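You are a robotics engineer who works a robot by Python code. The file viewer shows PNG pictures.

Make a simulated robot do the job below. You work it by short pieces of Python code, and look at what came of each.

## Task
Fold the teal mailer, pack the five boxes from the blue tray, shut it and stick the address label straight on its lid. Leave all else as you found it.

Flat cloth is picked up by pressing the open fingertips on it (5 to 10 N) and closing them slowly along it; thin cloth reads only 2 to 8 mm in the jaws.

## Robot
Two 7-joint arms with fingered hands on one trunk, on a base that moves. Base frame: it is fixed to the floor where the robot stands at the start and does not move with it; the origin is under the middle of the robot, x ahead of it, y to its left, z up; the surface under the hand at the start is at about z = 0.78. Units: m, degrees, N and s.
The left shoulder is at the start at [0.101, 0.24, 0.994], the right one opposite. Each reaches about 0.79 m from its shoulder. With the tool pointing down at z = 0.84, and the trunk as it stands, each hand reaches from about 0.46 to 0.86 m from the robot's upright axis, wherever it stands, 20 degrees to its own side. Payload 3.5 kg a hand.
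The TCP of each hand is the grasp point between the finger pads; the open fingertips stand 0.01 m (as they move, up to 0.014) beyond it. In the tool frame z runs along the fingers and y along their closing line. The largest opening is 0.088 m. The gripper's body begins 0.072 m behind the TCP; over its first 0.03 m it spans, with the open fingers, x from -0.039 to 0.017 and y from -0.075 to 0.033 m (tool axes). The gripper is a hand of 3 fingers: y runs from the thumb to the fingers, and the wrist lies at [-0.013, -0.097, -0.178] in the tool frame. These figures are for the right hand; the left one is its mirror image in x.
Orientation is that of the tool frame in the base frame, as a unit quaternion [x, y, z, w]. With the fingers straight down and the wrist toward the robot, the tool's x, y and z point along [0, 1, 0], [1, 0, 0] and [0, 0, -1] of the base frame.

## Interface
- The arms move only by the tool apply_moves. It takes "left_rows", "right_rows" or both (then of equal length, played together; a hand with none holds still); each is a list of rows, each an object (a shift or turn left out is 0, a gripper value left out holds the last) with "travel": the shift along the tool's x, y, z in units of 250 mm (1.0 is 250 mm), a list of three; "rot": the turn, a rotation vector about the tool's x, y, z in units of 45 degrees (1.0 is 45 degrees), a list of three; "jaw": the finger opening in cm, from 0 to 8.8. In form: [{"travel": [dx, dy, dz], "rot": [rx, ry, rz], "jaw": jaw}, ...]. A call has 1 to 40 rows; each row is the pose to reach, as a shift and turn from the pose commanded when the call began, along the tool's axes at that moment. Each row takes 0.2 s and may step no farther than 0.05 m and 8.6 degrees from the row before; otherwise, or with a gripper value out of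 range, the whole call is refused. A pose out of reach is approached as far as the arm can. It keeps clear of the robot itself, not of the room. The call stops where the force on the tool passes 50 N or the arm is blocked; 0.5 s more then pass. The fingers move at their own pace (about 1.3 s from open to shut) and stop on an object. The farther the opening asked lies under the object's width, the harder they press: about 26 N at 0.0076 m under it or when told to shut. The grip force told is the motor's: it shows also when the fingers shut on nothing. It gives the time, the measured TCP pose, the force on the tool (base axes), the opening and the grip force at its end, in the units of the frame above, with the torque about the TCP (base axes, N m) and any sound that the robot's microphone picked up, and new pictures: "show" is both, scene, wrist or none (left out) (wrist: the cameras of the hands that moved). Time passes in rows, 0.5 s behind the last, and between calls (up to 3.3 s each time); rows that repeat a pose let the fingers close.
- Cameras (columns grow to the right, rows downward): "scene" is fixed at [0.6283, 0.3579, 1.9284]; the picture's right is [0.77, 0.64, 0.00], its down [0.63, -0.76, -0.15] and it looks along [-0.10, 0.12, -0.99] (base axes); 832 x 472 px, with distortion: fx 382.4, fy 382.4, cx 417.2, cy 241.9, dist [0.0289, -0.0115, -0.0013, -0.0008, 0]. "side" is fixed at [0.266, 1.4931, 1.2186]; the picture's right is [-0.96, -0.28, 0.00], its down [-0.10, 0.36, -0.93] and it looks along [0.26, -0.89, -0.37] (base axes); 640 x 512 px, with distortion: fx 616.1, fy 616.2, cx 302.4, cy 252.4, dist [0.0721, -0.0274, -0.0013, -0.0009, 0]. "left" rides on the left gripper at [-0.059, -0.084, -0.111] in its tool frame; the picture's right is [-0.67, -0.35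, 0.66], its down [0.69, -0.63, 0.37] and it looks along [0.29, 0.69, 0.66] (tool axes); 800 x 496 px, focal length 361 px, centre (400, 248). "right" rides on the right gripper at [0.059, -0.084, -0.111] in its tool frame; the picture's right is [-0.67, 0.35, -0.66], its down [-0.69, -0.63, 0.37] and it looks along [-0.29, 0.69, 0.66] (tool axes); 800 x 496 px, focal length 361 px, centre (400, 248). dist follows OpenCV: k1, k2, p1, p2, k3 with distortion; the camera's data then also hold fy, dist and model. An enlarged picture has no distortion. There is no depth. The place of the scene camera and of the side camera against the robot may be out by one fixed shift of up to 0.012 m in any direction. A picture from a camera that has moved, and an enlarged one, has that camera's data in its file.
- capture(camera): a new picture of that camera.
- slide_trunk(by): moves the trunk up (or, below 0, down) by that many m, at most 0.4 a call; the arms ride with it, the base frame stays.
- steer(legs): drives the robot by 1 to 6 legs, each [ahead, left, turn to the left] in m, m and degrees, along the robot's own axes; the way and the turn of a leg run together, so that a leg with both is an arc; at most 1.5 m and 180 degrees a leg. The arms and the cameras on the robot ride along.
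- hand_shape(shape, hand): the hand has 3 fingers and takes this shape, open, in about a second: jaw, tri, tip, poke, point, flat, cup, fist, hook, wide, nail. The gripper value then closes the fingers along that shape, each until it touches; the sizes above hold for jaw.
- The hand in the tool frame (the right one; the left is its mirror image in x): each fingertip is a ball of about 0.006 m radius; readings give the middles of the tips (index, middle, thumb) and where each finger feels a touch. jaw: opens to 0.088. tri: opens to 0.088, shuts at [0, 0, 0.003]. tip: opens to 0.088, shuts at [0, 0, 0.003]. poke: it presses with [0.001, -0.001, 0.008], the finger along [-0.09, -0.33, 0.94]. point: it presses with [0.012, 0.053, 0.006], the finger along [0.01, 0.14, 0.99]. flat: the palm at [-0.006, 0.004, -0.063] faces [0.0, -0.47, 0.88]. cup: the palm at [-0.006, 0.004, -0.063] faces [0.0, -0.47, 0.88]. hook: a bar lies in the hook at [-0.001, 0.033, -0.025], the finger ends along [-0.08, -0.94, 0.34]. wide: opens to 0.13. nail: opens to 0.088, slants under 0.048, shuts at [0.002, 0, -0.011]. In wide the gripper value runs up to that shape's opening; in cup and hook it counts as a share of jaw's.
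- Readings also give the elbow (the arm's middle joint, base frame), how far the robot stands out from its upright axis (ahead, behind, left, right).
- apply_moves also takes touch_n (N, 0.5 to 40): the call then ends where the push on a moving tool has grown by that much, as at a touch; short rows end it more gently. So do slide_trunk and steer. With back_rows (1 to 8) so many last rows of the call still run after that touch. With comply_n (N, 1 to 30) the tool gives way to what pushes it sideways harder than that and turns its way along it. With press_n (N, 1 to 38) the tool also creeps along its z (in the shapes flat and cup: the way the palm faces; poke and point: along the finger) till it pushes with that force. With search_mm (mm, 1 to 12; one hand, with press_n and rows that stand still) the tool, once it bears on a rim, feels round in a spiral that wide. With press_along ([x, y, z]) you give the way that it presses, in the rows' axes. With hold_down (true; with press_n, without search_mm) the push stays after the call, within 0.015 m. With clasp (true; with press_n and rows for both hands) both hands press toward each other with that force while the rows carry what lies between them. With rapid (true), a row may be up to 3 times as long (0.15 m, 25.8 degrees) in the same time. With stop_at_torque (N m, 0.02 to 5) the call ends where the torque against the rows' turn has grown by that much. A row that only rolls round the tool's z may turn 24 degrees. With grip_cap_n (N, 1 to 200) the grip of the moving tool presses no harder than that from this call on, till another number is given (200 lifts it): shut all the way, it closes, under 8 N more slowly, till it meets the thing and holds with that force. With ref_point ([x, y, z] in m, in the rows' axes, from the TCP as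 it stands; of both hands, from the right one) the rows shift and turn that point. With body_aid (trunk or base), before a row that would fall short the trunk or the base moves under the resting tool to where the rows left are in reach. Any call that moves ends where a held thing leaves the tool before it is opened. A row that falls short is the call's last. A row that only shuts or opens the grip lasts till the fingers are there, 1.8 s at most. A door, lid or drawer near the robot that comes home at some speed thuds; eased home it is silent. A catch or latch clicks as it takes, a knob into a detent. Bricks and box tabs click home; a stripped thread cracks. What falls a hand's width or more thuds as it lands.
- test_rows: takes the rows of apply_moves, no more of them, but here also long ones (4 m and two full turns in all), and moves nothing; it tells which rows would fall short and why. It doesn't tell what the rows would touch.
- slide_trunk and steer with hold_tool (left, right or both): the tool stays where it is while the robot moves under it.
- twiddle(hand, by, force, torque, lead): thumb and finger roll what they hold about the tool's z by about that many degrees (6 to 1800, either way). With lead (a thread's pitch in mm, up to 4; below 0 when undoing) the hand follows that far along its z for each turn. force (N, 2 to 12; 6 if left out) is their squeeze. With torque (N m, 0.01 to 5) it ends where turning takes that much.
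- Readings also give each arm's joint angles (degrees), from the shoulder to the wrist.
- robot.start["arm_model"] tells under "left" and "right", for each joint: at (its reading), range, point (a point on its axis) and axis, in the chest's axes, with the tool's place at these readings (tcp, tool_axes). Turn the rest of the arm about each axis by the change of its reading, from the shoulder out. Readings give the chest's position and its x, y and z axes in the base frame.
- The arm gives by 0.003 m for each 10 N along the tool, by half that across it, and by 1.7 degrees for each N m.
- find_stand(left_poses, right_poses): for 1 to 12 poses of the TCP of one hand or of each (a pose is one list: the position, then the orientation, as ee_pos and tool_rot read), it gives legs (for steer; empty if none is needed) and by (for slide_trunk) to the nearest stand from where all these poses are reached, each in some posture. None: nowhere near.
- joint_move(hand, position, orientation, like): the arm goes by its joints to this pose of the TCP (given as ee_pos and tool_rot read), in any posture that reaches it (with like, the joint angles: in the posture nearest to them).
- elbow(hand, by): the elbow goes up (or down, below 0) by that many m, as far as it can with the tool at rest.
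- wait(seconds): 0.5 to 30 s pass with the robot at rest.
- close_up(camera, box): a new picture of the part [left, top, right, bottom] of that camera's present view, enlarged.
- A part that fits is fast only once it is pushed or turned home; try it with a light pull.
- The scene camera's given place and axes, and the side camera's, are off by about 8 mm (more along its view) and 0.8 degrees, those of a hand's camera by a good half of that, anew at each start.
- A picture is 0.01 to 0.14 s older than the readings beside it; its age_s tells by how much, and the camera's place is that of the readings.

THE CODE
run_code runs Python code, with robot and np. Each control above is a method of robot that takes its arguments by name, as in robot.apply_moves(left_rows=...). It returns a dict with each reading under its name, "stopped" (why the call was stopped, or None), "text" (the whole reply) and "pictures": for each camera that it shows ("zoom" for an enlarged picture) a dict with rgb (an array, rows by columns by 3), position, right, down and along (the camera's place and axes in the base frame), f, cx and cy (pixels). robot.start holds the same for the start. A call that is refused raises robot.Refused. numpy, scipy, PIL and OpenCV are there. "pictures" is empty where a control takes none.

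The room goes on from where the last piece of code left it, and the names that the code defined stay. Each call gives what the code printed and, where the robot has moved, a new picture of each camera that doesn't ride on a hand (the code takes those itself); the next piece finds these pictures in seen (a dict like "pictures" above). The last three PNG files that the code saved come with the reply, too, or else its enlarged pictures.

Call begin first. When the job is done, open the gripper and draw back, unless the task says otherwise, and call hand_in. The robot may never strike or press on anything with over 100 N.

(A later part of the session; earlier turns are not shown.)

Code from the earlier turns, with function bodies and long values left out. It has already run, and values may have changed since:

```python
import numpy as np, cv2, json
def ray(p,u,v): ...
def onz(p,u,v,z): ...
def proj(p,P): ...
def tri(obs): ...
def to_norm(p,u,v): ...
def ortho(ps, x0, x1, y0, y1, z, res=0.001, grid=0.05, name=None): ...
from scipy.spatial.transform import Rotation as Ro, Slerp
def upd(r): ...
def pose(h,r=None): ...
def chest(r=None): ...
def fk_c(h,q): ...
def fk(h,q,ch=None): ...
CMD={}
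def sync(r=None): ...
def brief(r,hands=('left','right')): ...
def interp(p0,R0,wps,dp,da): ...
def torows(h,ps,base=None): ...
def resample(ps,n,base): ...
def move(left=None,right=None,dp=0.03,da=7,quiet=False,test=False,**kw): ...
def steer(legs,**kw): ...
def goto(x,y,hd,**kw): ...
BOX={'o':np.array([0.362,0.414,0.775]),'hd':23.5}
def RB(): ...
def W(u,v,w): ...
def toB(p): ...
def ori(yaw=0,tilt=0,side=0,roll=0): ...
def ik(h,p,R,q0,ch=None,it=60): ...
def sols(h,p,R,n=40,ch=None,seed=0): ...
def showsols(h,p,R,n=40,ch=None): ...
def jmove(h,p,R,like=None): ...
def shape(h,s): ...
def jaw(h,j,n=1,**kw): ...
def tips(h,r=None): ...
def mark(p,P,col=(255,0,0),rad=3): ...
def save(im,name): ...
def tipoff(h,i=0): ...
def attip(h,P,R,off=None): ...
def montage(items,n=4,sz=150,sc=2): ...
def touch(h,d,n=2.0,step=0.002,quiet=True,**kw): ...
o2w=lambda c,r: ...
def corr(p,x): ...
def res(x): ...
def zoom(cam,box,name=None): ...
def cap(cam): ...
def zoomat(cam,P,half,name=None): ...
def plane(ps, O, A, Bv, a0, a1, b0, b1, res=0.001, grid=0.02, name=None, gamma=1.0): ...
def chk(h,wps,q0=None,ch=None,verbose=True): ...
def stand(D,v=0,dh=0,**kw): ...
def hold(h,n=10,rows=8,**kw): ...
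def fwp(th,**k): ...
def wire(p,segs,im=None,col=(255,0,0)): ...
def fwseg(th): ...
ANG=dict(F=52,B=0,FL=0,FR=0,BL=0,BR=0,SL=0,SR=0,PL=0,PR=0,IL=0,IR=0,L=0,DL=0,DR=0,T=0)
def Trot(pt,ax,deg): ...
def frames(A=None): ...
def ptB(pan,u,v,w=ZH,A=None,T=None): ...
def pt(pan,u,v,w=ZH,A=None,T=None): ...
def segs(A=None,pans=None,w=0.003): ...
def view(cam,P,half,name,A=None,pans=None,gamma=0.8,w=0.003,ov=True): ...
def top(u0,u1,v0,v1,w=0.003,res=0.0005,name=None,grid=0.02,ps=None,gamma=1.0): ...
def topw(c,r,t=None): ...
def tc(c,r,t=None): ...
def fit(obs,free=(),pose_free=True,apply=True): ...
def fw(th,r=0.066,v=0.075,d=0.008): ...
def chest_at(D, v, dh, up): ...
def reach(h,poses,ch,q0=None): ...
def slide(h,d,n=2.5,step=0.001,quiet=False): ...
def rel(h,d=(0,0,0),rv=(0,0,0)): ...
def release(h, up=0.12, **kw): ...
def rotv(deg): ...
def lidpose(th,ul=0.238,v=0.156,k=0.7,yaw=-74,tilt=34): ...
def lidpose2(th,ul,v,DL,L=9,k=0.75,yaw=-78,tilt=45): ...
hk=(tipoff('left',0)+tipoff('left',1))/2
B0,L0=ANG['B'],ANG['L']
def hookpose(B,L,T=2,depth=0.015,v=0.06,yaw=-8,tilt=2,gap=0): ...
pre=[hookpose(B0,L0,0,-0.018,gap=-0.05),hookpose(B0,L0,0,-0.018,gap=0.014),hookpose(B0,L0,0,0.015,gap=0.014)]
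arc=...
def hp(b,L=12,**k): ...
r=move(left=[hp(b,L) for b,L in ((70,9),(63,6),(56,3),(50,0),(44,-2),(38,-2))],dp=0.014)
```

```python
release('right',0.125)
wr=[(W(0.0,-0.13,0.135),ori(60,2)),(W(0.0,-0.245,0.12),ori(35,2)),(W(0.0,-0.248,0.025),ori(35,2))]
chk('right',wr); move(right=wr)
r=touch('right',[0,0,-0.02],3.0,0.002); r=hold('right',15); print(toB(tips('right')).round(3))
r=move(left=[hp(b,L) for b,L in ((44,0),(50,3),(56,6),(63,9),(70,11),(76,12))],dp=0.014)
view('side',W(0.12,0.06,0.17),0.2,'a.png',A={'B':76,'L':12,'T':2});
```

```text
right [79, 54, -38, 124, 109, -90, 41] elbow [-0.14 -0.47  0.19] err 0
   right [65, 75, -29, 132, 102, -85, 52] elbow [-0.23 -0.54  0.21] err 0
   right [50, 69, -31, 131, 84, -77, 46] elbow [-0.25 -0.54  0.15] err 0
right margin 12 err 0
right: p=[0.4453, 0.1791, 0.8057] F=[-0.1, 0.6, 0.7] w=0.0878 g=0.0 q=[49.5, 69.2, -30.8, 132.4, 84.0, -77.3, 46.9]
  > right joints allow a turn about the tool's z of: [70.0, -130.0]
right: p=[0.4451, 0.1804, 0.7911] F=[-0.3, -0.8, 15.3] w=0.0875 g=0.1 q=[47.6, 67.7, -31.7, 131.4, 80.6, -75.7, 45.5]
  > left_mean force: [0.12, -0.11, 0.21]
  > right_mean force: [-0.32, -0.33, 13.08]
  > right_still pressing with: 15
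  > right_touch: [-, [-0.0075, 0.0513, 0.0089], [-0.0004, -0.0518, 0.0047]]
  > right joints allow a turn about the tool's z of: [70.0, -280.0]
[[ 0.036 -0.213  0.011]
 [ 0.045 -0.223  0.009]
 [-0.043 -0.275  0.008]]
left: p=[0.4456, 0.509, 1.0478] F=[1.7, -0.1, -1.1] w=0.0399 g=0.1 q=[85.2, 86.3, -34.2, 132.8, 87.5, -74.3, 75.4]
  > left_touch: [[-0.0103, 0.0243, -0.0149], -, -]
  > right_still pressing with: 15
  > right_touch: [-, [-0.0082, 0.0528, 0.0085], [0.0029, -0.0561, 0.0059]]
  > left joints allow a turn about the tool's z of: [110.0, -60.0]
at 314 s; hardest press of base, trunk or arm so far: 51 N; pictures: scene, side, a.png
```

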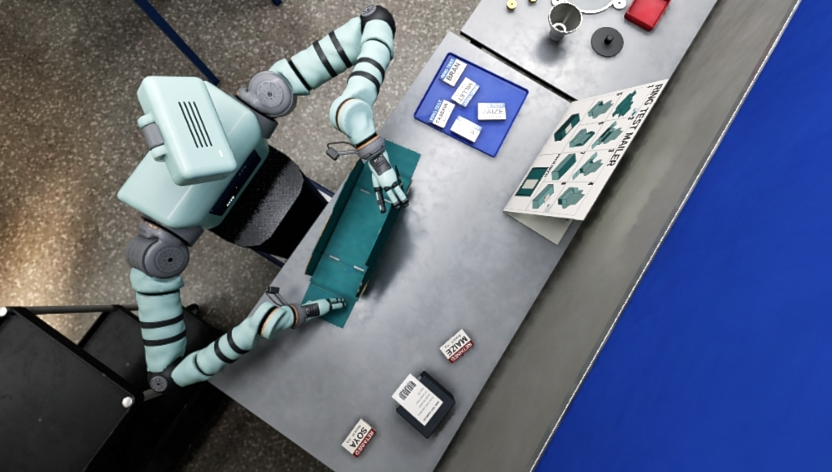

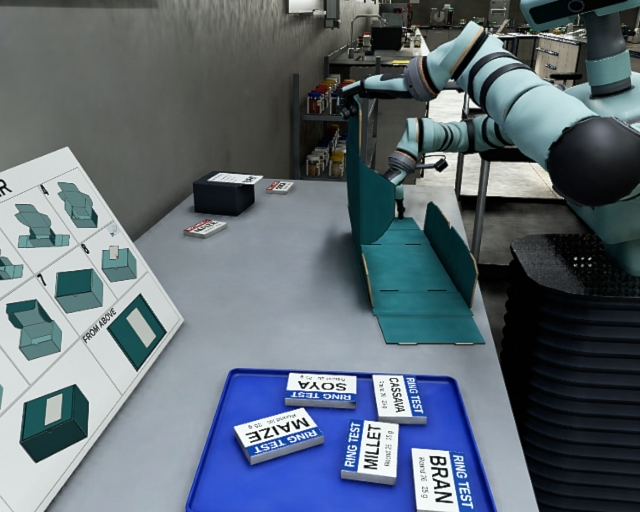

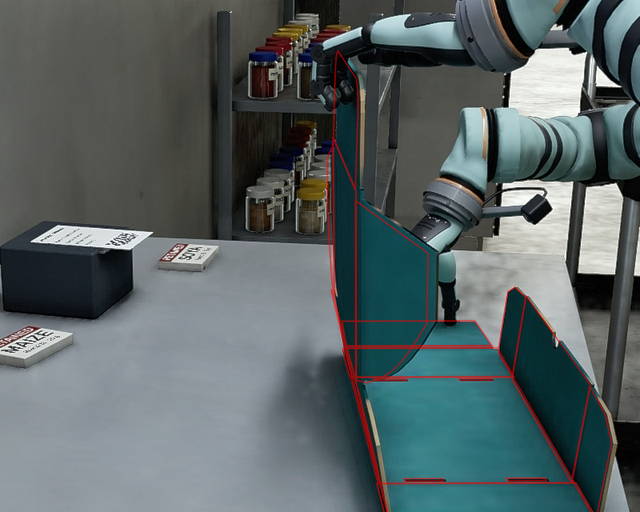

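```python
r=upd(robot.slide_trunk(by=0.10,hold_tool='both')); print(r['stopped'])
r=upd(robot.steer(legs=[[-0.12,0,0]],hold_tool='both')); brief(r); print(r['robot x, y, heading'],toB([*r['robot x, y, heading'][:2],0.78]), CMD['left'][0]-pose('left')[0])
def hp2(b,L=12,**k): return hookpose(b,L,tilt=np.interp(b,[76,128],[26,0]),yaw=np.interp(b,[76,128],[-31.5,-55]),**k)
arc=[hp2(b) for b in range(80,131,5)]
chk('left',arc[::2]); t=move(left=arc,test=True)
view('side',W(0.12,0.06,0.17),0.2,'a.png',A={'B':76,'L':12,'T':2});
```

```text
None
left: p=[0.4463, 0.5106, 1.048] F=[0.1, 0.6, -0.8] w=0.04 g=0.0 q=[71.9, 62.7, -48.5, 100.7, 65.2, -53.3, 53.0]
right: p=[0.4461, 0.1797, 0.7912] F=[-4.7, -1.4, 14.1] w=0.0782 g=0.1 q=[51.4, 43.5, -43.2, 81.4, 79.9, -59.7, 8.7]
  > left_touch: [[-0.0097, 0.0248, -0.0165], -, -]
  > right_still pressing with: 15
  > right_touch: [-, [-0.0087, 0.0512, 0.0082], [0.0032, -0.0543, 0.0058]]
[-0.1657, 0.2464, 8.6] [-0.56843493 -0.00870752  0.        ] [-0.00060196 -0.00040301  0.00287109]
   left [73, 65, -49, 103, 70, -56, 52] elbow [-0.22  0.4   0.34] err 0
   left [74, 70, -49, 112, 79, -59, 52] elbow [-0.23  0.42  0.36] err 0
   left [74, 75, -50, 120, 86, -62, 52] elbow [-0.25  0.43  0.37] err 0
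   left [73, 78, -51, 127, 91, -64, 51] elbow [-0.26  0.44  0.38] err 0
   left [72, 79, -52, 133, 94, -66, 51] elbow [-0.26  0.45  0.38] err 0
   left [70, 79, -55, 138, 91, -67, 52] elbow [-0.27  0.45  0.37] err 0
left margin 6 err 0
every row is in reach
left fingertips at the last pose, as now bent (base frame): [[0.221, 0.43, 0.981], [0.234, 0.44, 0.975], [0.21, 0.395, 1.002]]
at 321 s; hardest press of base, trunk or arm so far: 51 N; pictures: scene, side, a.png
```

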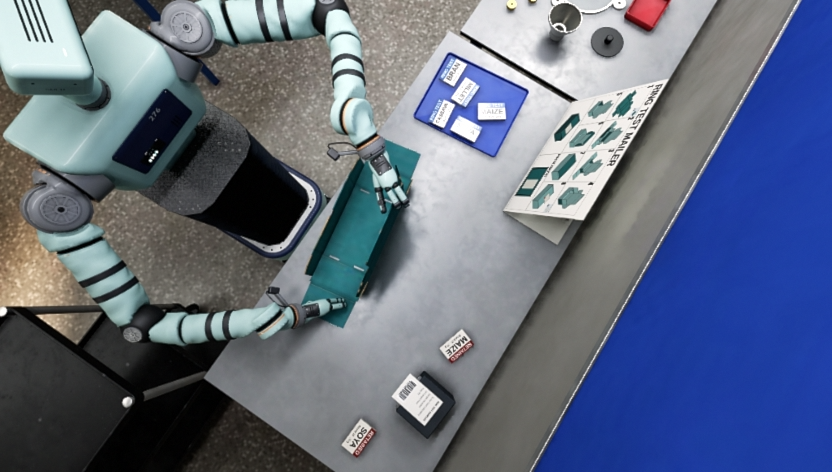

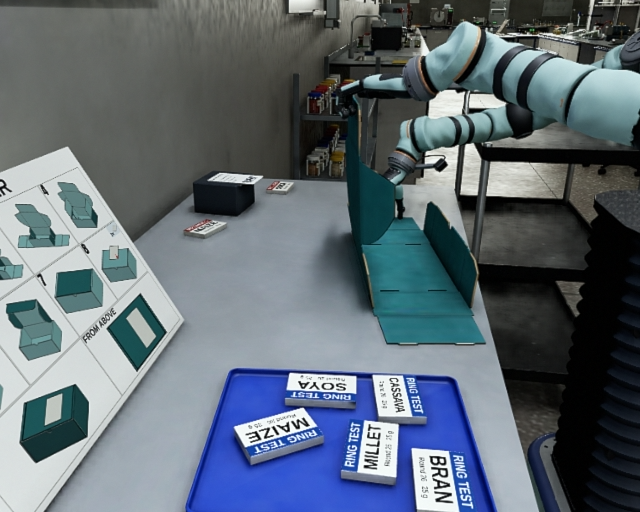

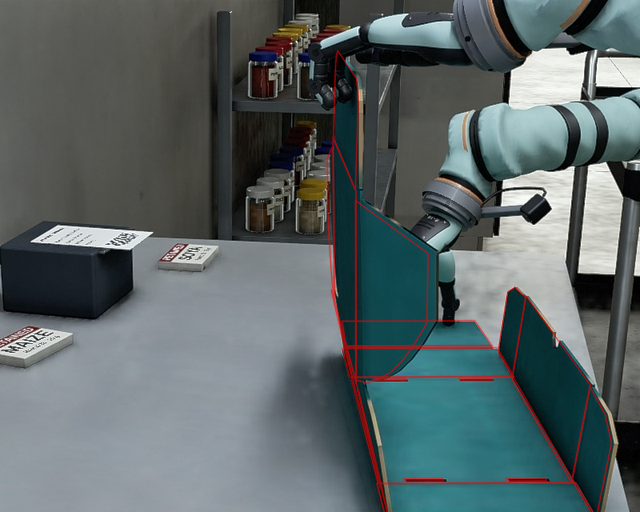

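```python
r=move(left=[hp2(b) for b in list(range(80,121,5))+[124]],dp=0.012)
view('side',W(0.0,0.06,0.13),0.2,'a.png',A={'B':124,'L':12,'T':2});
r=move(left=[hp2(b,L) for b,L in ((118,10),(110,8),(102,5),(94,2),(86,0),(78,0))],dp=0.014)
view('side',W(0.05,0.06,0.16),0.2,'b.png',A={'B':88,'L':0,'T':0});
```

```text
left: p=[0.2236, 0.4593, 0.987] F=[0.2, -0.2, 0.1] w=0.04 g=0.0 q=[70.7, 79.6, -52.7, 135.8, 92.7, -66.7, 51.3]
  > left_touch: [[-0.0098, 0.024, -0.0081], -, -]
  > right_still pressing with: 15
  > right_touch: [-, [-0.0083, 0.0529, 0.0095], [0.0033, -0.0542, 0.0066]]
  > left joints allow a turn about the tool's z of: [100.0, -80.0]
left: p=[0.479, 0.5197, 1.0432] F=[-0.3, -0.1, 0.4] w=0.04 g=0.0 q=[74.1, 58.3, -48.8, 89.9, 71.5, -51.2, 41.7]
  > right_still pressing with: 15
  > right_touch: [-, [-0.0079, 0.0532, 0.009], [0.0027, -0.054, 0.0055]]
  > left joints allow a turn about the tool's z of: [90.0, -100.0]
at 335 s; hardest press of base, trunk or arm so far: 51 N; pictures: scene, side, a.png, b.png
```

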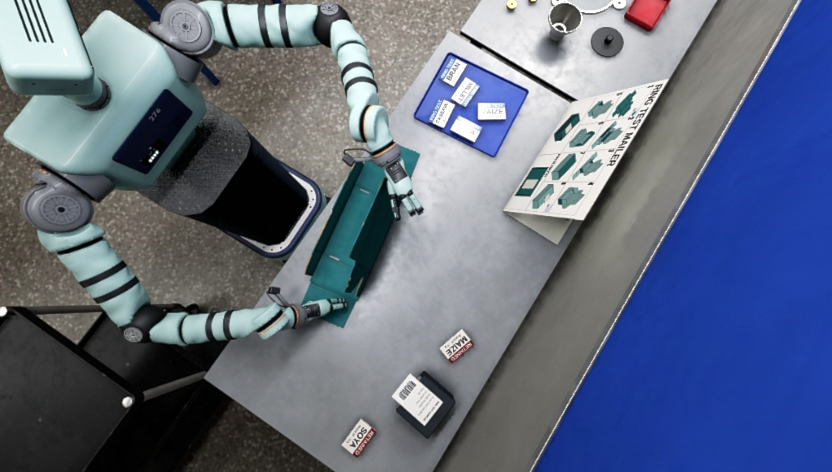

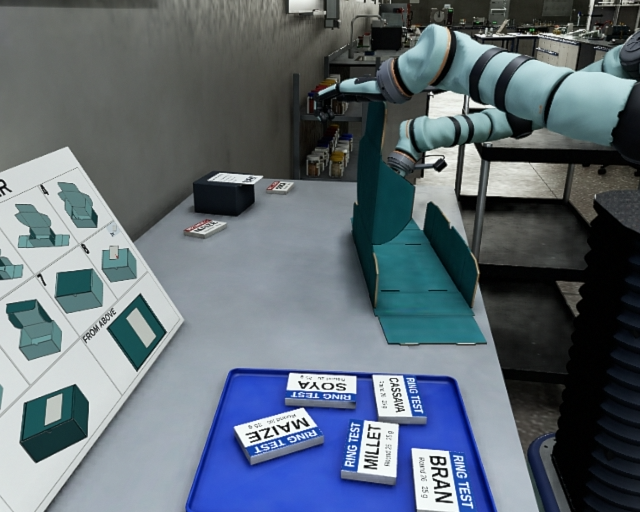

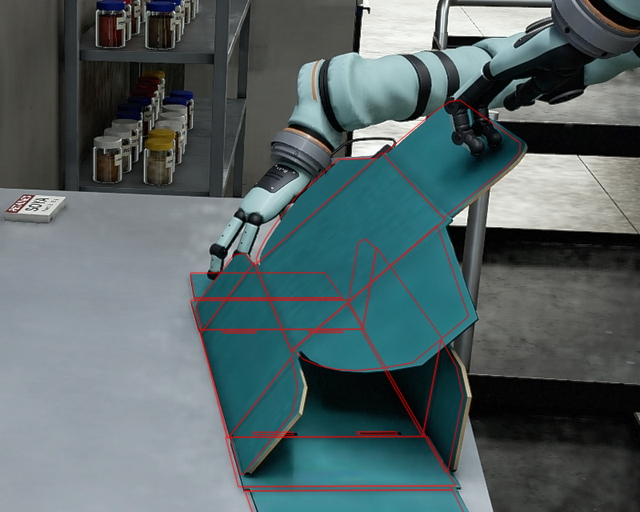

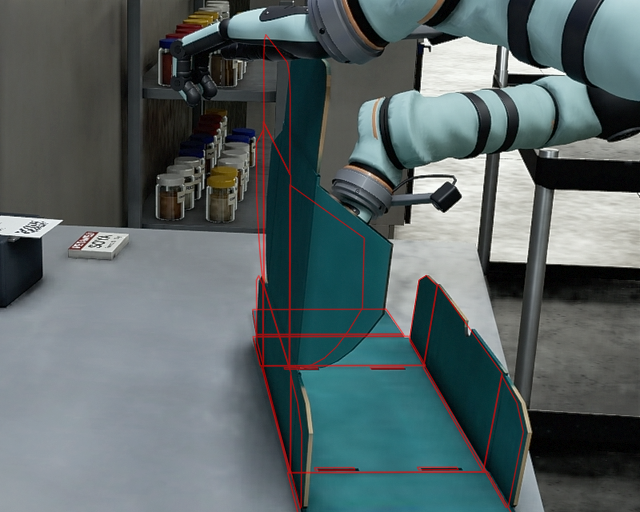

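```python
p,R=CMD['left']
move(left=[(p+[0,0,0.05],R),(W(0.05,0.25,0.31),ori(-40,15))])
za=view('side',W(0.03,0.06,0.16),0.2,'a.png',A={'B':92,'L':2,'T':0})
zb=view('scene',W(0.0,0.0,0.1),0.27,'b.png',ov=False)
```

```text
left: p=[0.3556, 0.6705, 1.087] F=[0.2, 0.9, -0.5] w=0.04 g=0.1 q=[63.3, 86.7, -37.0, 94.5, 119.3, -60.2, 6.6]
  > right_still pressing with: 15
  > right_touch: [-, [-0.0083, 0.0516, 0.0088], [0.003, -0.0541, 0.0068]]
  > left joints allow a turn about the tool's z of: [70.0, -120.0]
at 340 s; hardest press of base, trunk or arm so far: 51 N; pictures: scene, side, a.png, b.png
```

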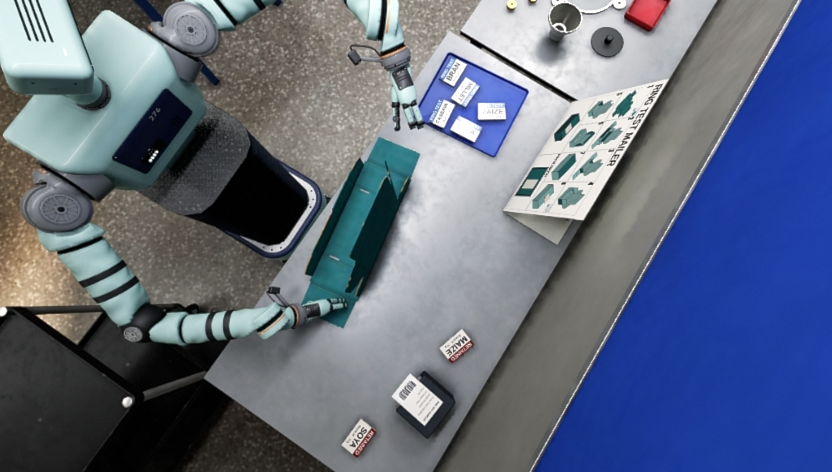

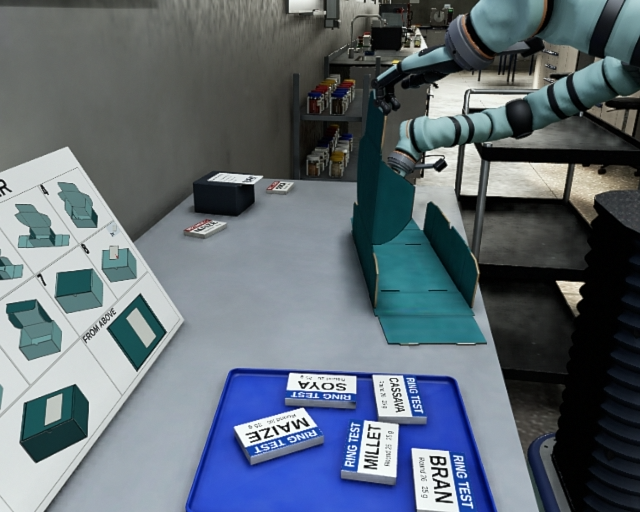

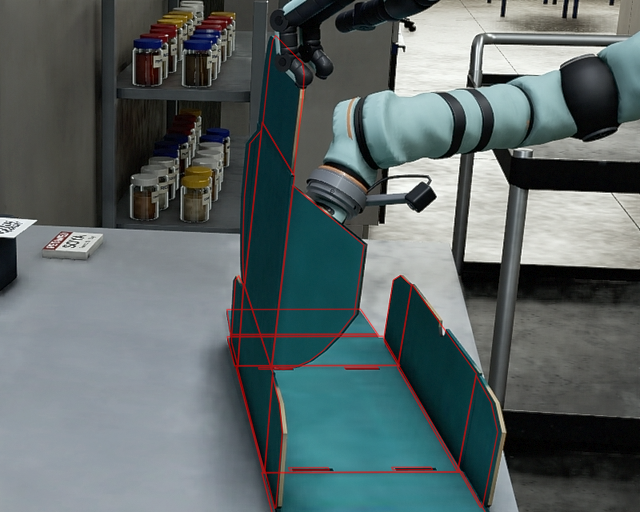

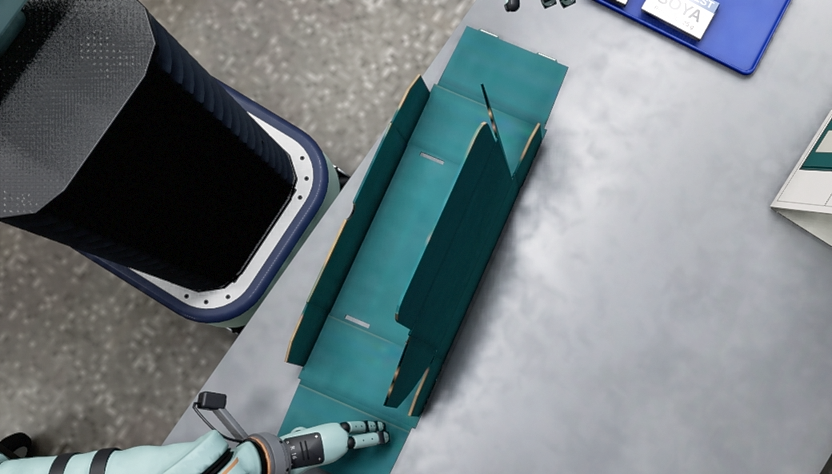

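```python
ANG.update(B=92,L=2.2,DL=39,T=0,F=85)
r=shape('left','jaw'); r=jaw('left',4.5,3)
def pinchpose(pan,u,v,zdir,A=None,side=1,tilt=0,yoff=0.002):
    # side=+1: thumb on the inner (upper) face
    T=frames(A)[pan]; Rm=T[:3,:3]; z=Rm@np.array(zdir,float); y=-side*Rm[:,2]; x=np.cross(y,z)
    R=RB()*Ro.from_matrix(np.stack([x,y,z],1))*Ro.from_rotvec([-np.radians(tilt),0,0])
    return (pt(pan,u,v,0.0015,A)+R.apply([0,yoff,-0.002]),R)
def dlp(A=None,up=0): return pinchpose('DL',0.258+up,0.158,[-1,0,0],A)
seq=[dlp(up=0.07),dlp()]+[dlp({'DL':a}) for a in (20,0,-20,-35)]+[dlp({'DL':-35,'B':60,'L':-8})]
chk('left',seq); t=move(left=seq,test=True)
```

```text
left [95, 61, -72, 102, 104, -125, 149] elbow [-0.19  0.35  0.41] err 0
   left [87, 58, -73, 101, 93, -119, 149] elbow [-0.19  0.35  0.37] err 0
   left [81, 63, -66, 103, 81, -102, 120] elbow [-0.2   0.38  0.36] err 0
   left [77, 66, -62, 100, 76, -83, 89] elbow [-0.22  0.4   0.35] err 0
   left [75, 66, -59, 93, 82, -68, 55] elbow [-0.22  0.4   0.35] err 0
   left [75, 64, -57, 85, 94, -63, 29] elbow [-0.21  0.39  0.34] err 0
   left [84, 35, -48, 26, 118, -108, 20] elbow [-0.16  0.25  0.33] err 0.1131
left margin 9 err 0.1131
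left hand would fall short: row 31, 32, 33, 34 (row 31: the arm is stretched; short by 0.01 m and 3.0 degrees; no clear posture reaches the last pose from here; it does with the base 0.2 m ahead and 0.0 to the left; with body_aid the robot looks for a place from which the rows are in reach)
left fingertips at the last pose, as now bent (base frame): [[0.552, 0.599, 0.896], [0.556, 0.612, 0.891], [0.509, 0.625, 0.924]]
at 345 s; hardest press of base, trunk or arm so far: 51 N; pictures: scene, side
```

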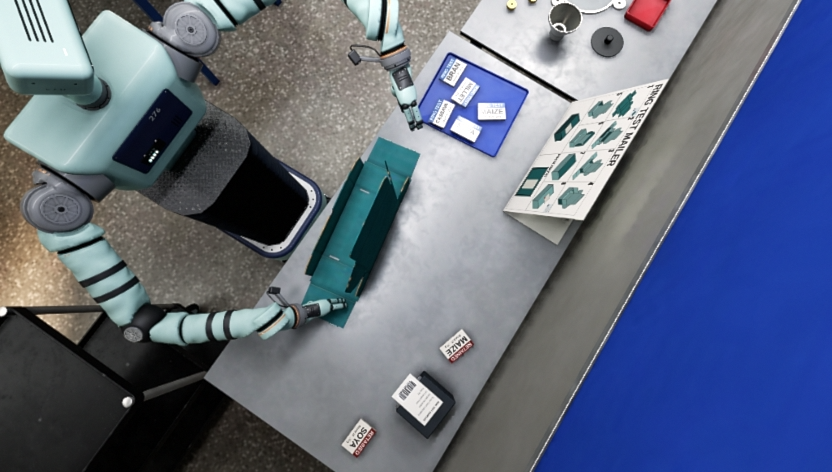

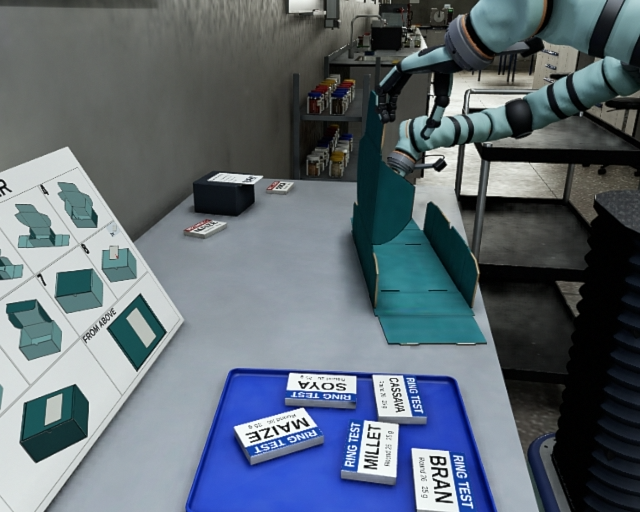

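```python
r=move(left=[(W(0.0,0.21,0.30),ori(10,5)),dlp(up=0.09)],quiet=True)
r=move(left=dlp(),dp=0.015)
r=jaw('left',0,2,grip_cap_n=22); brief(r,('left',))
view('side',W(0.03,0.12,0.18),0.12,'a.png',pans=['DL','L'])
r=move(left=[dlp({'DL':a}) for a in range(34,-32,-5)],da=5)
view('side',W(0.06,0.12,0.18),0.12,'b.png',pans=['DL','L'],A={'DL':-31})
view('scene',W(0.06,0.12,0.18),0.12,'c.png',pans=['DL','L'],A={'DL':-31});
```

```text
left: p=[0.3725, 0.5669, 0.958] F=[0.9, 0.1, -0.6] w=0.0441 g=0.0 q=[88.1, 58.5, -74.8, 102.0, 92.4, -117.6, 149.0]
  > right_still pressing with: 15
  > right_touch: [-, [-0.0078, 0.0528, 0.0088], [0.0031, -0.0537, 0.0062]]
  > left joints allow a turn about the tool's z of: [190.0, -20.0]
left: p=[0.3724, 0.5671, 0.9584] F=[1.0, -0.1, 0.6] w=0.0 g=22.3 q=[88.1, 58.6, -74.8, 102.0, 92.4, -117.7, 149.0]
  > left_mean force: [0.1, 0.01, 0.05]
  > left_touch: [[-0.0056, 0.0001, 0.003], [0.0073, -0.0007, 0.0035], [-0.0014, -0.0029, 0.0015]]
  > right_mean force: [-1.35, -1.07, 14.68]
  > right_still pressing with: 15
  > right_touch: [-, [-0.008, 0.0532, 0.0093], [0.0022, -0.0528, 0.0061]]
  > left joints allow a turn about the tool's z of: [190.0, -20.0]
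left: p=[0.4269, 0.5869, 0.9635] F=[-0.9, 3.3, 1.8] w=0.0 g=21.6 q=[75.7, 65.1, -59.2, 88.2, 89.8, -62.4, 36.3]
  > left_touch: [[-0.0055, 0.0, 0.0025], [0.0106, -0.0026, 0.0011], [-0.0001, -0.0037, 0.0018]]
  > right_still pressing with: 15
  > right_touch: [-, [-0.008, 0.0519, 0.0087], [0.0021, -0.0541, 0.0065]]
  > left joints allow a turn about the tool's z of: [80.0, -130.0]
at 358 s; hardest press of base, trunk or arm so far: 51 N; pictures: scene, side, a.png, b.png, c.png
```

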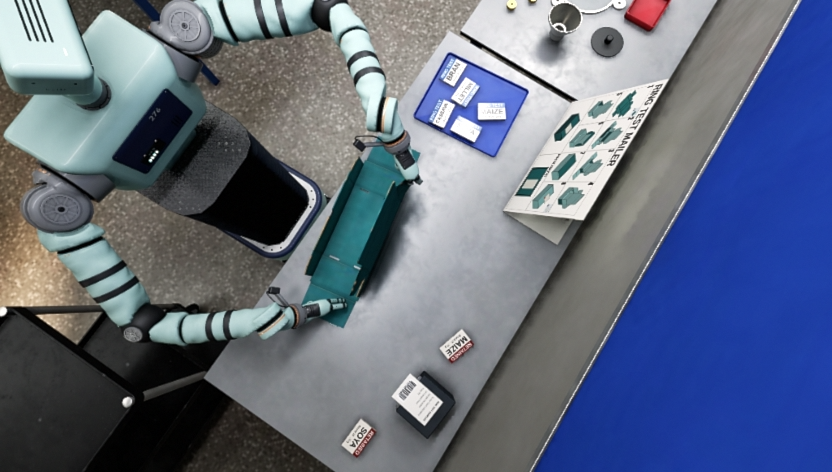

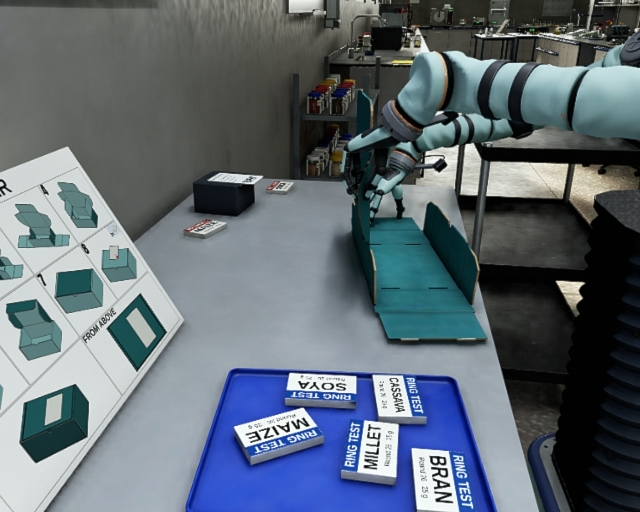

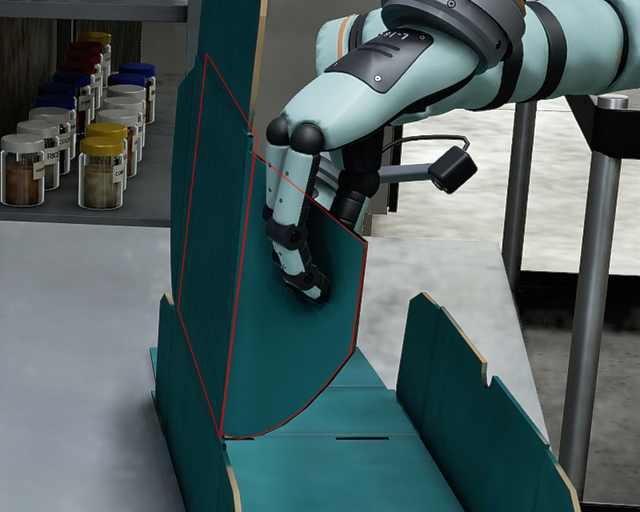

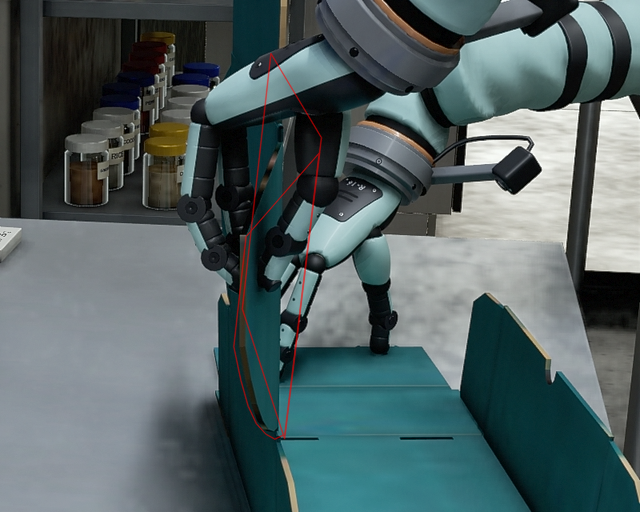

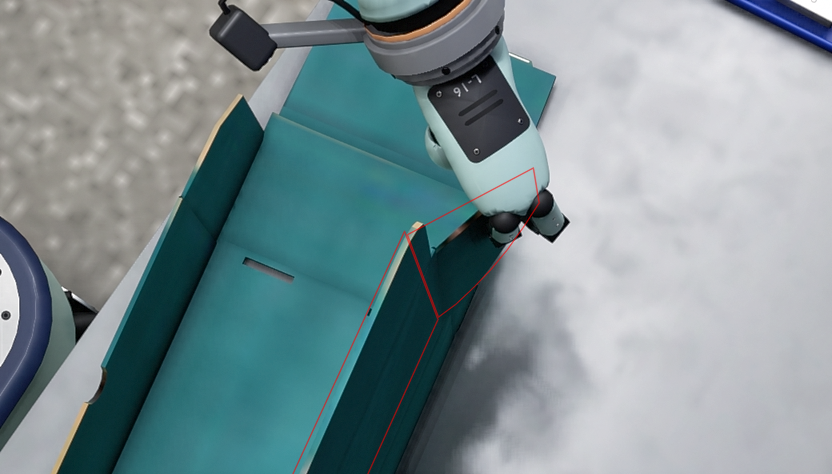

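```python
def dlp2(B,DL,extra):
    p,R=dlp({'B':B,'DL':DL,'L':1}); return (p,Ro.from_euler('z',extra,degrees=True)*R)
r=move(left=[dlp2(88,-24,-12),dlp2(86,-28,-16),dlp2(85,-33,-18)],da=4,dp=0.004)
view('scene',W(0.06,0.12,0.18),0.12,'a.png',pans=['DL','L'],A={'DL':-33,'B':85,'L':1});
r=move(left=[dlp2(87,-20,-10),dlp2(89,-10,-3),dlp2(90,-3,0)],da=5,dp=0.005)
r=jaw('left',4.5,3,grip_cap_n=200)
r=move(left=[rel('left',[0,0,0.06]),(W(0.03,0.26,0.27),ori(-30,5))],quiet=True)
za=view('side',W(0.03,0.06,0.16),0.2,'b.png',A={'B':91,'L':2,'DL':0})
zb=view('scene',W(0.0,0.0,0.1),0.27,'c.png',A={'B':91,'L':2,'DL':0})
```

```text
left: p=[0.4522, 0.5921, 0.9585] F=[-0.2, -1.0, -0.8] w=0.0 g=22.2 q=[79.2, 53.2, -54.2, 60.5, 116.5, -76.8, -1.5]
  > left_touch: [[-0.0049, 0.0025, 0.0028], [0.0091, -0.0035, 0.0022], [0.0002, -0.0041, 0.0039]]
  > right_still pressing with: 15
  > right_touch: [-, [-0.0082, 0.0516, 0.0095], [0.0027, -0.0544, 0.0056]]
  > left joints allow a turn about the tool's z of: [30.0, -130.0]
left: p=[0.4111, 0.5896, 0.9616] F=[1.3, -0.4, -1.6] w=0.0 g=22.1 q=[81.5, 65.6, -67.7, 95.0, 80.4, -77.1, 81.0]
  > left_touch: [[-0.0046, -0.0005, 0.0032], [0.009, 0.0, 0.0031], [0.0027, -0.0037, 0.0017]]
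  > right_still pressing with: 15
  > right_touch: [-, [-0.009, 0.0525, 0.009], [0.0028, -0.0531, 0.0064]]
  > left joints allow a turn about the tool's z of: [110.0, -100.0]
at 370 s; hardest press of base, trunk or arm so far: 51 N; pictures: scene, side, a.png, b.png, c.png
```

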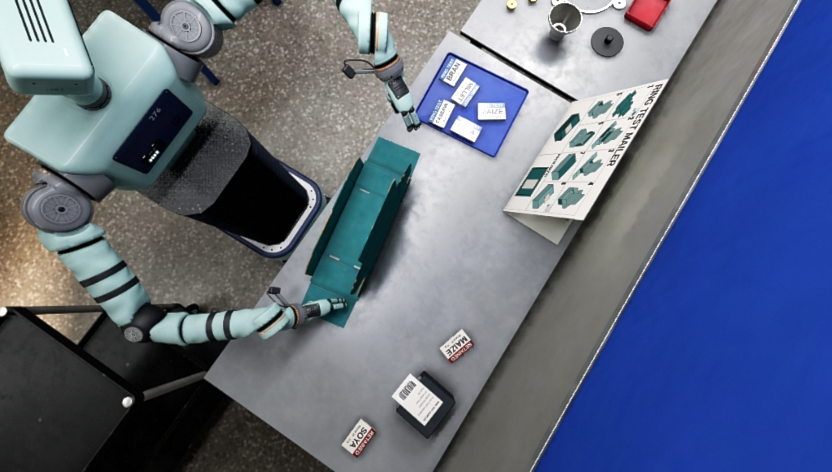

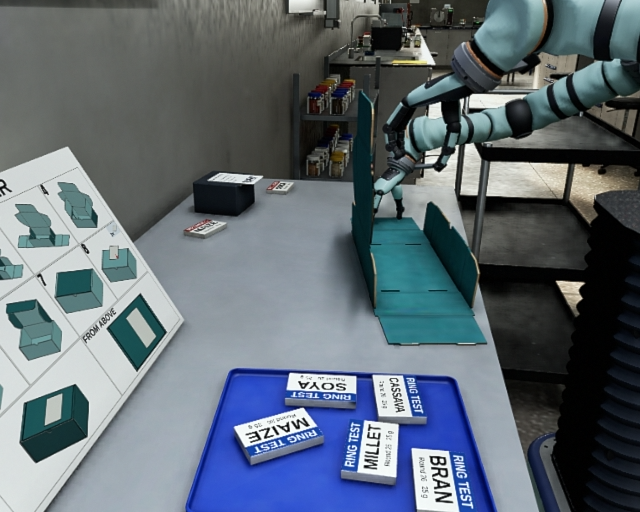

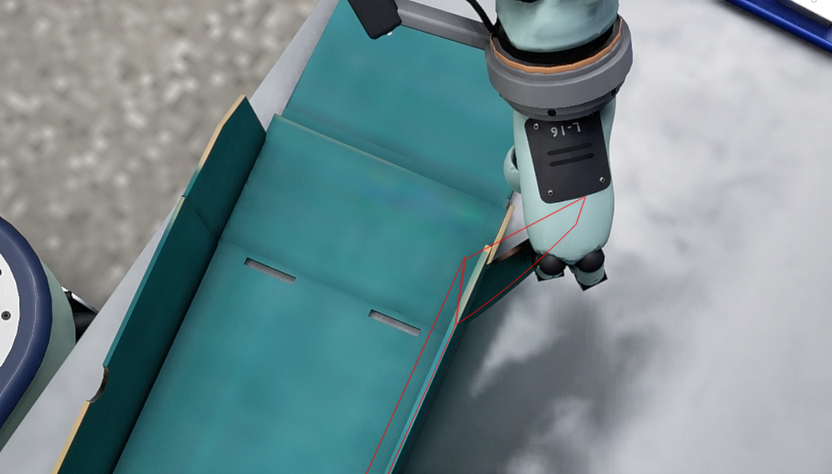

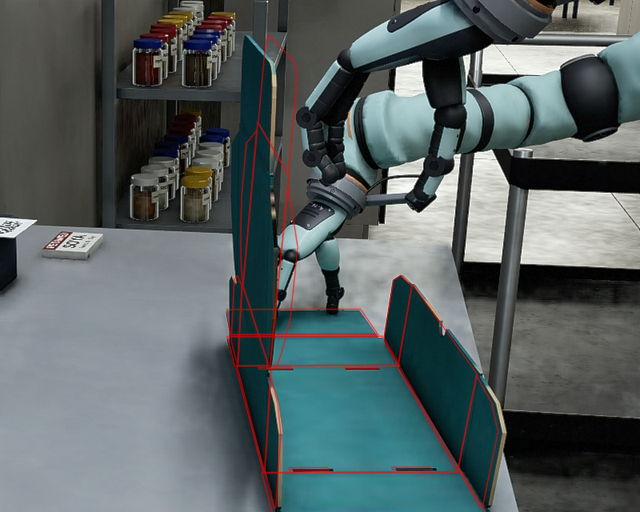

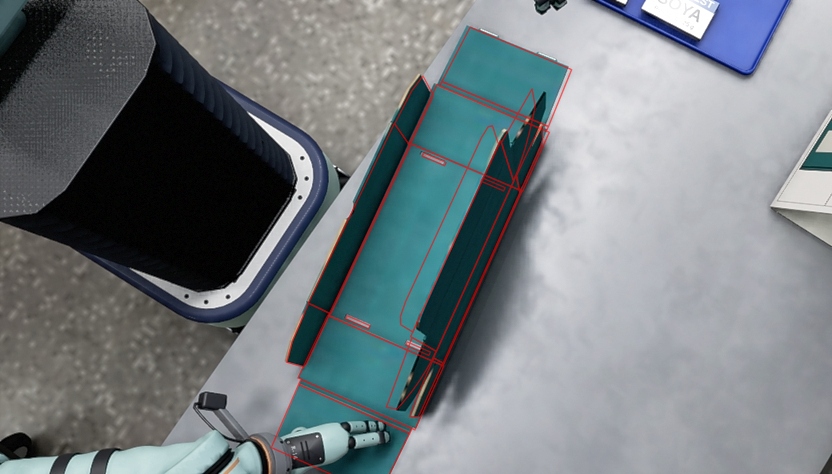

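```python
ANG.update(B=88.5,L=0.8,DL=-2)
release('right',0.14)
move(left=(W(-0.07,0.30,0.2),ori(-55,10)),right=(W(-0.07,-0.28,0.17),ori(45,2)),quiet=True)
r=steer([[0.11,0,0]])
r=upd(robot.slide_trunk(by=-0.04,hold_tool='both')); sync(); print(r['trunk travel left (down, up)'])
shape('left','point')
wr=[(W(-0.005,-0.2,0.13),ori(70,2)),(W(-0.005,-0.02,0.125),ori(80,2)),(W(-0.005,-0.02,0.025),ori(80,2))]
move(right=wr); r=touch('right',[0,0,-0.02],3.0,0.002); r=hold('right',15)
PT={'left':tipoff('left',0)}; print(PT)
def earpose(name,a,h=0.032,s=0.056,gap=0):
    sg=1 if name[1]=='L' else -1; fr=name[0]=='F'; hand='left' if sg>0 else 'right'
    P=pt(name,(-1 if fr else 1)*(0.077+h),sg*(0.116+s),-0.0065-gap,A={name:a,name[0]:89})
    if fr: R=ori(-sg*np.interp(a,[0,90,135],[65,75,95]),15)
    else: R=ori(-sg*np.interp(a,[0,90,135],[88,85,75]),np.interp(a,[0,60],[0,12]))
    return attip(hand,P,R,PT[hand])
def up(w,dz): return (w[0]+[0,0,dz],w[1])
chk('left',[up(earpose('FL',0,gap=0.015),0.1)]+[earpose('FL',a) for a in (0,45,90,130)])
chk('left',[up(earpose('BL',0,gap=0.015),0.0)]+[earpose('BL',a) for a in (0,45,90,130)])
zb=view('scene',W(0.0,0.0,0.03),0.27,'c.png')
```

```text
!! off right [-0.0015 -0.0007 -0.0062] 0.3
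[-0.0575, 0.2703, 8.7] None
[-0.171, 0.283]
right: p=[0.3809, 0.3956, 0.805] F=[-1.0, -0.7, -0.7] w=0.0874 g=0.1 q=[64.5, 28.6, -53.7, 99.1, 91.8, -75.3, 3.4]
  > right joints allow a turn about the tool's z of: [110.0, -240.0]
right: p=[0.3793, 0.3962, 0.7908] F=[-0.5, -1.4, 15.9] w=0.088 g=0.1 q=[63.3, 27.8, -54.3, 97.3, 90.3, -73.9, 1.4]
  > left_mean force: [0.1, 0.14, -0.13]
  > right_mean force: [-0.12, -0.4, 13.6]
  > right_still pressing with: 15
  > right_touch: [-, [-0.0084, 0.0532, 0.0089], [0.001, -0.0517, 0.0049]]
  > right joints allow a turn about the tool's z of: [120.0, -230.0]
{'left': array([-0.0105,  0.0489,  0.0021])}
   left [135, 144, -141, 141, 128, -51, -37] elbow [-0.41  0.49  0.3 ] err 0.005
   left [109, 114, -144, 136, 161, -10, -98] elbow [-0.29  0.49  0.39] err 0.0154
   left [12, 99, -35, 124, 153, -22, -79] elbow [-0.27  0.5   0.33] err 0
   left [32, 92, -48, 121, 137, -28, -61] elbow [-0.23  0.49  0.3 ] err 0
   left [43, 80, -51, 112, 140, -49, -59] elbow [-0.19  0.46  0.26] err 0
left margin 3 err 0.0154
   left [59, 74, -55, 83, 140, -74, -50] elbow [-0.14  0.43  0.27] err 0
   left [57, 76, -54, 87, 140, -72, -50] elbow [-0.15  0.44  0.27] err 0
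   left [46, 82, -49, 97, 146, -61, -59] elbow [-0.19  0.46  0.27] err 0
   left [43, 82, -49, 105, 141, -51, -57] elbow [-0.19  0.47  0.27] err 0
   left [48, 81, -55, 112, 124, -36, -40] elbow [-0.18  0.46  0.27] err 0
left margin 7 err 0
at 391 s; hardest press of base, trunk or arm so far: 51 N; pictures: scene, side, c.png
```

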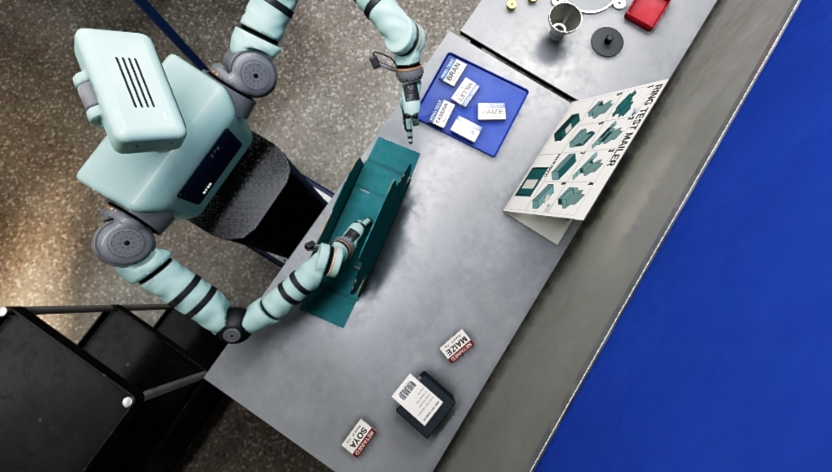

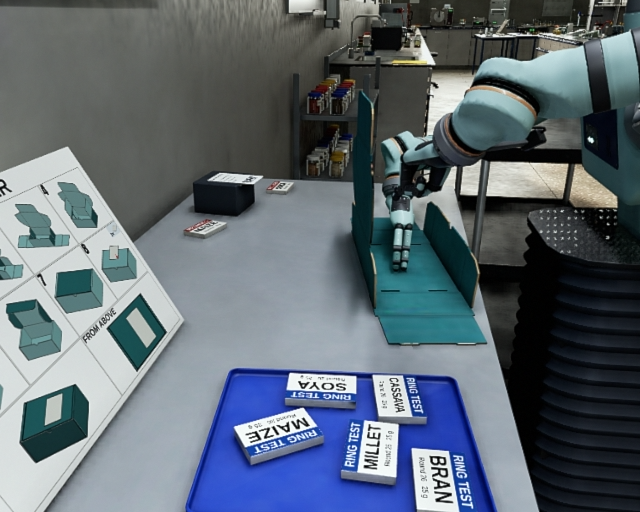

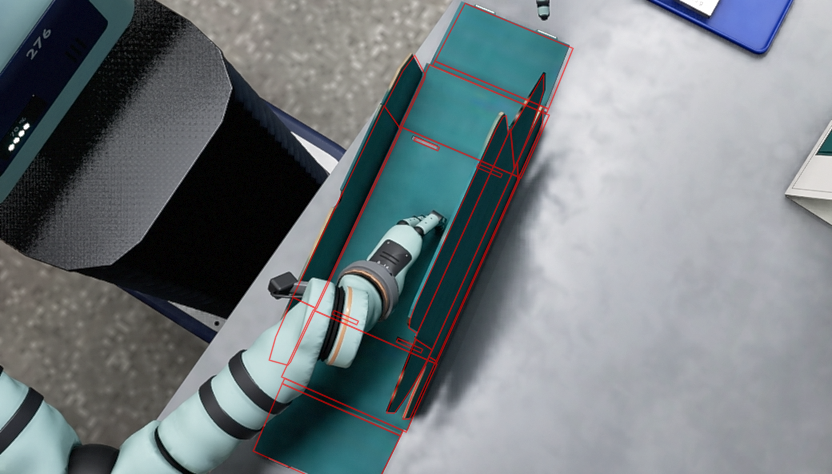

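```python
r=upd(robot.wait(seconds=0.5)); PT={'left':tipoff('left',0)}; print(PT)
BOX['o']=W(-0.0012,0.0003,0)
s0=earpose('BL',0,gap=0.012)
pre=[(s0[0]+RB().apply([0,0.06,0.06]),s0[1]),(s0[0]+RB().apply([0,0.05,0.0]),s0[1]),s0]
arc=[earpose('BL',a) for a in range(0,131,5)]
t=move(left=pre+arc,test=True)
if 'every row' in t['text']:
    move(left=pre,dp=0.02)
    r=move(left=arc[:10],dp=0.006); view('scene',W(0.04,0.14,0.03),0.1,'a.png',A={'BL':45})
    r=move(left=arc[10:],dp=0.006); view('scene',W(0.04,0.14,0.03),0.1,'b.png',A={'BL':130})
    r=move(left=[earpose('BL',a) for a in range(120,69,-10)],dp=0.01); view('scene',W(0.04,0.14,0.03),0.1,'c.png',A={'BL':92})
```

```text
{'left': array([-0.0105,  0.0489,  0.0021])}
every row is in reach
left fingertips at the last pose, as now bent (base frame): [[0.38, 0.506, 0.812], [0.363, 0.571, 0.85], [0.362, 0.528, 0.831]]
left: p=[0.4152, 0.658, 0.8135] F=[0.3, 0.1, 0.0] w=0.0 g=0.0 q=[58.8, 75.3, -55.1, 85.4, 140.1, -72.2, -50.0]
  > right_still pressing with: 15
  > right_touch: [-, [-0.0083, 0.0537, 0.0096], [0.0007, -0.0518, 0.0063]]
  > left joints allow a turn about the tool's z of: [200.0, -40.0]
left: p=[0.3657, 0.6334, 0.8063] F=[1.4, 1.4, 0.2] w=0.0807 g=0.1 q=[45.0, 82.3, -48.5, 98.3, 145.2, -59.6, -58.6]
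  > left_touch: [[-0.016, 0.0587, 0.0044], -, -]
  > right_still pressing with: 15
  > right_touch: [-, [-0.0081, 0.0526, 0.0105], [0.0022, -0.0545, 0.0051]]
  > left joints allow a turn about the tool's z of: [210.0, -30.0]
left: p=[0.3643, 0.5532, 0.8046] F=[-0.6, 1.2, 0.6] w=0.0807 g=0.0 q=[48.4, 81.9, -56.0, 113.2, 123.8, -35.4, -40.7]
  > left_touch: [[-0.0088, 0.0564, 0.004], -, -]
  > right_still pressing with: 15
  > right_touch: [-, [-0.0079, 0.0539, 0.0083], [0.0029, -0.0565, 0.0059]]
  > left joints allow a turn about the tool's z of: [230.0, -10.0]
left: p=[0.355, 0.6095, 0.8033] F=[-0.1, 0.4, -1.7] w=0.0807 g=0.0 q=[41.9, 82.6, -47.6, 102.9, 144.7, -54.1, -60.0]
  > right_still pressing with: 15
  > right_touch: [-, [-0.0077, 0.0514, 0.0095], [0.0033, -0.0561, 0.0053]]
  > left joints allow a turn about the tool's z of: [210.0, -30.0]
at 404 s; hardest press of base, trunk or arm so far: 51 N; pictures: scene, side, a.png, b.png, c.png
```

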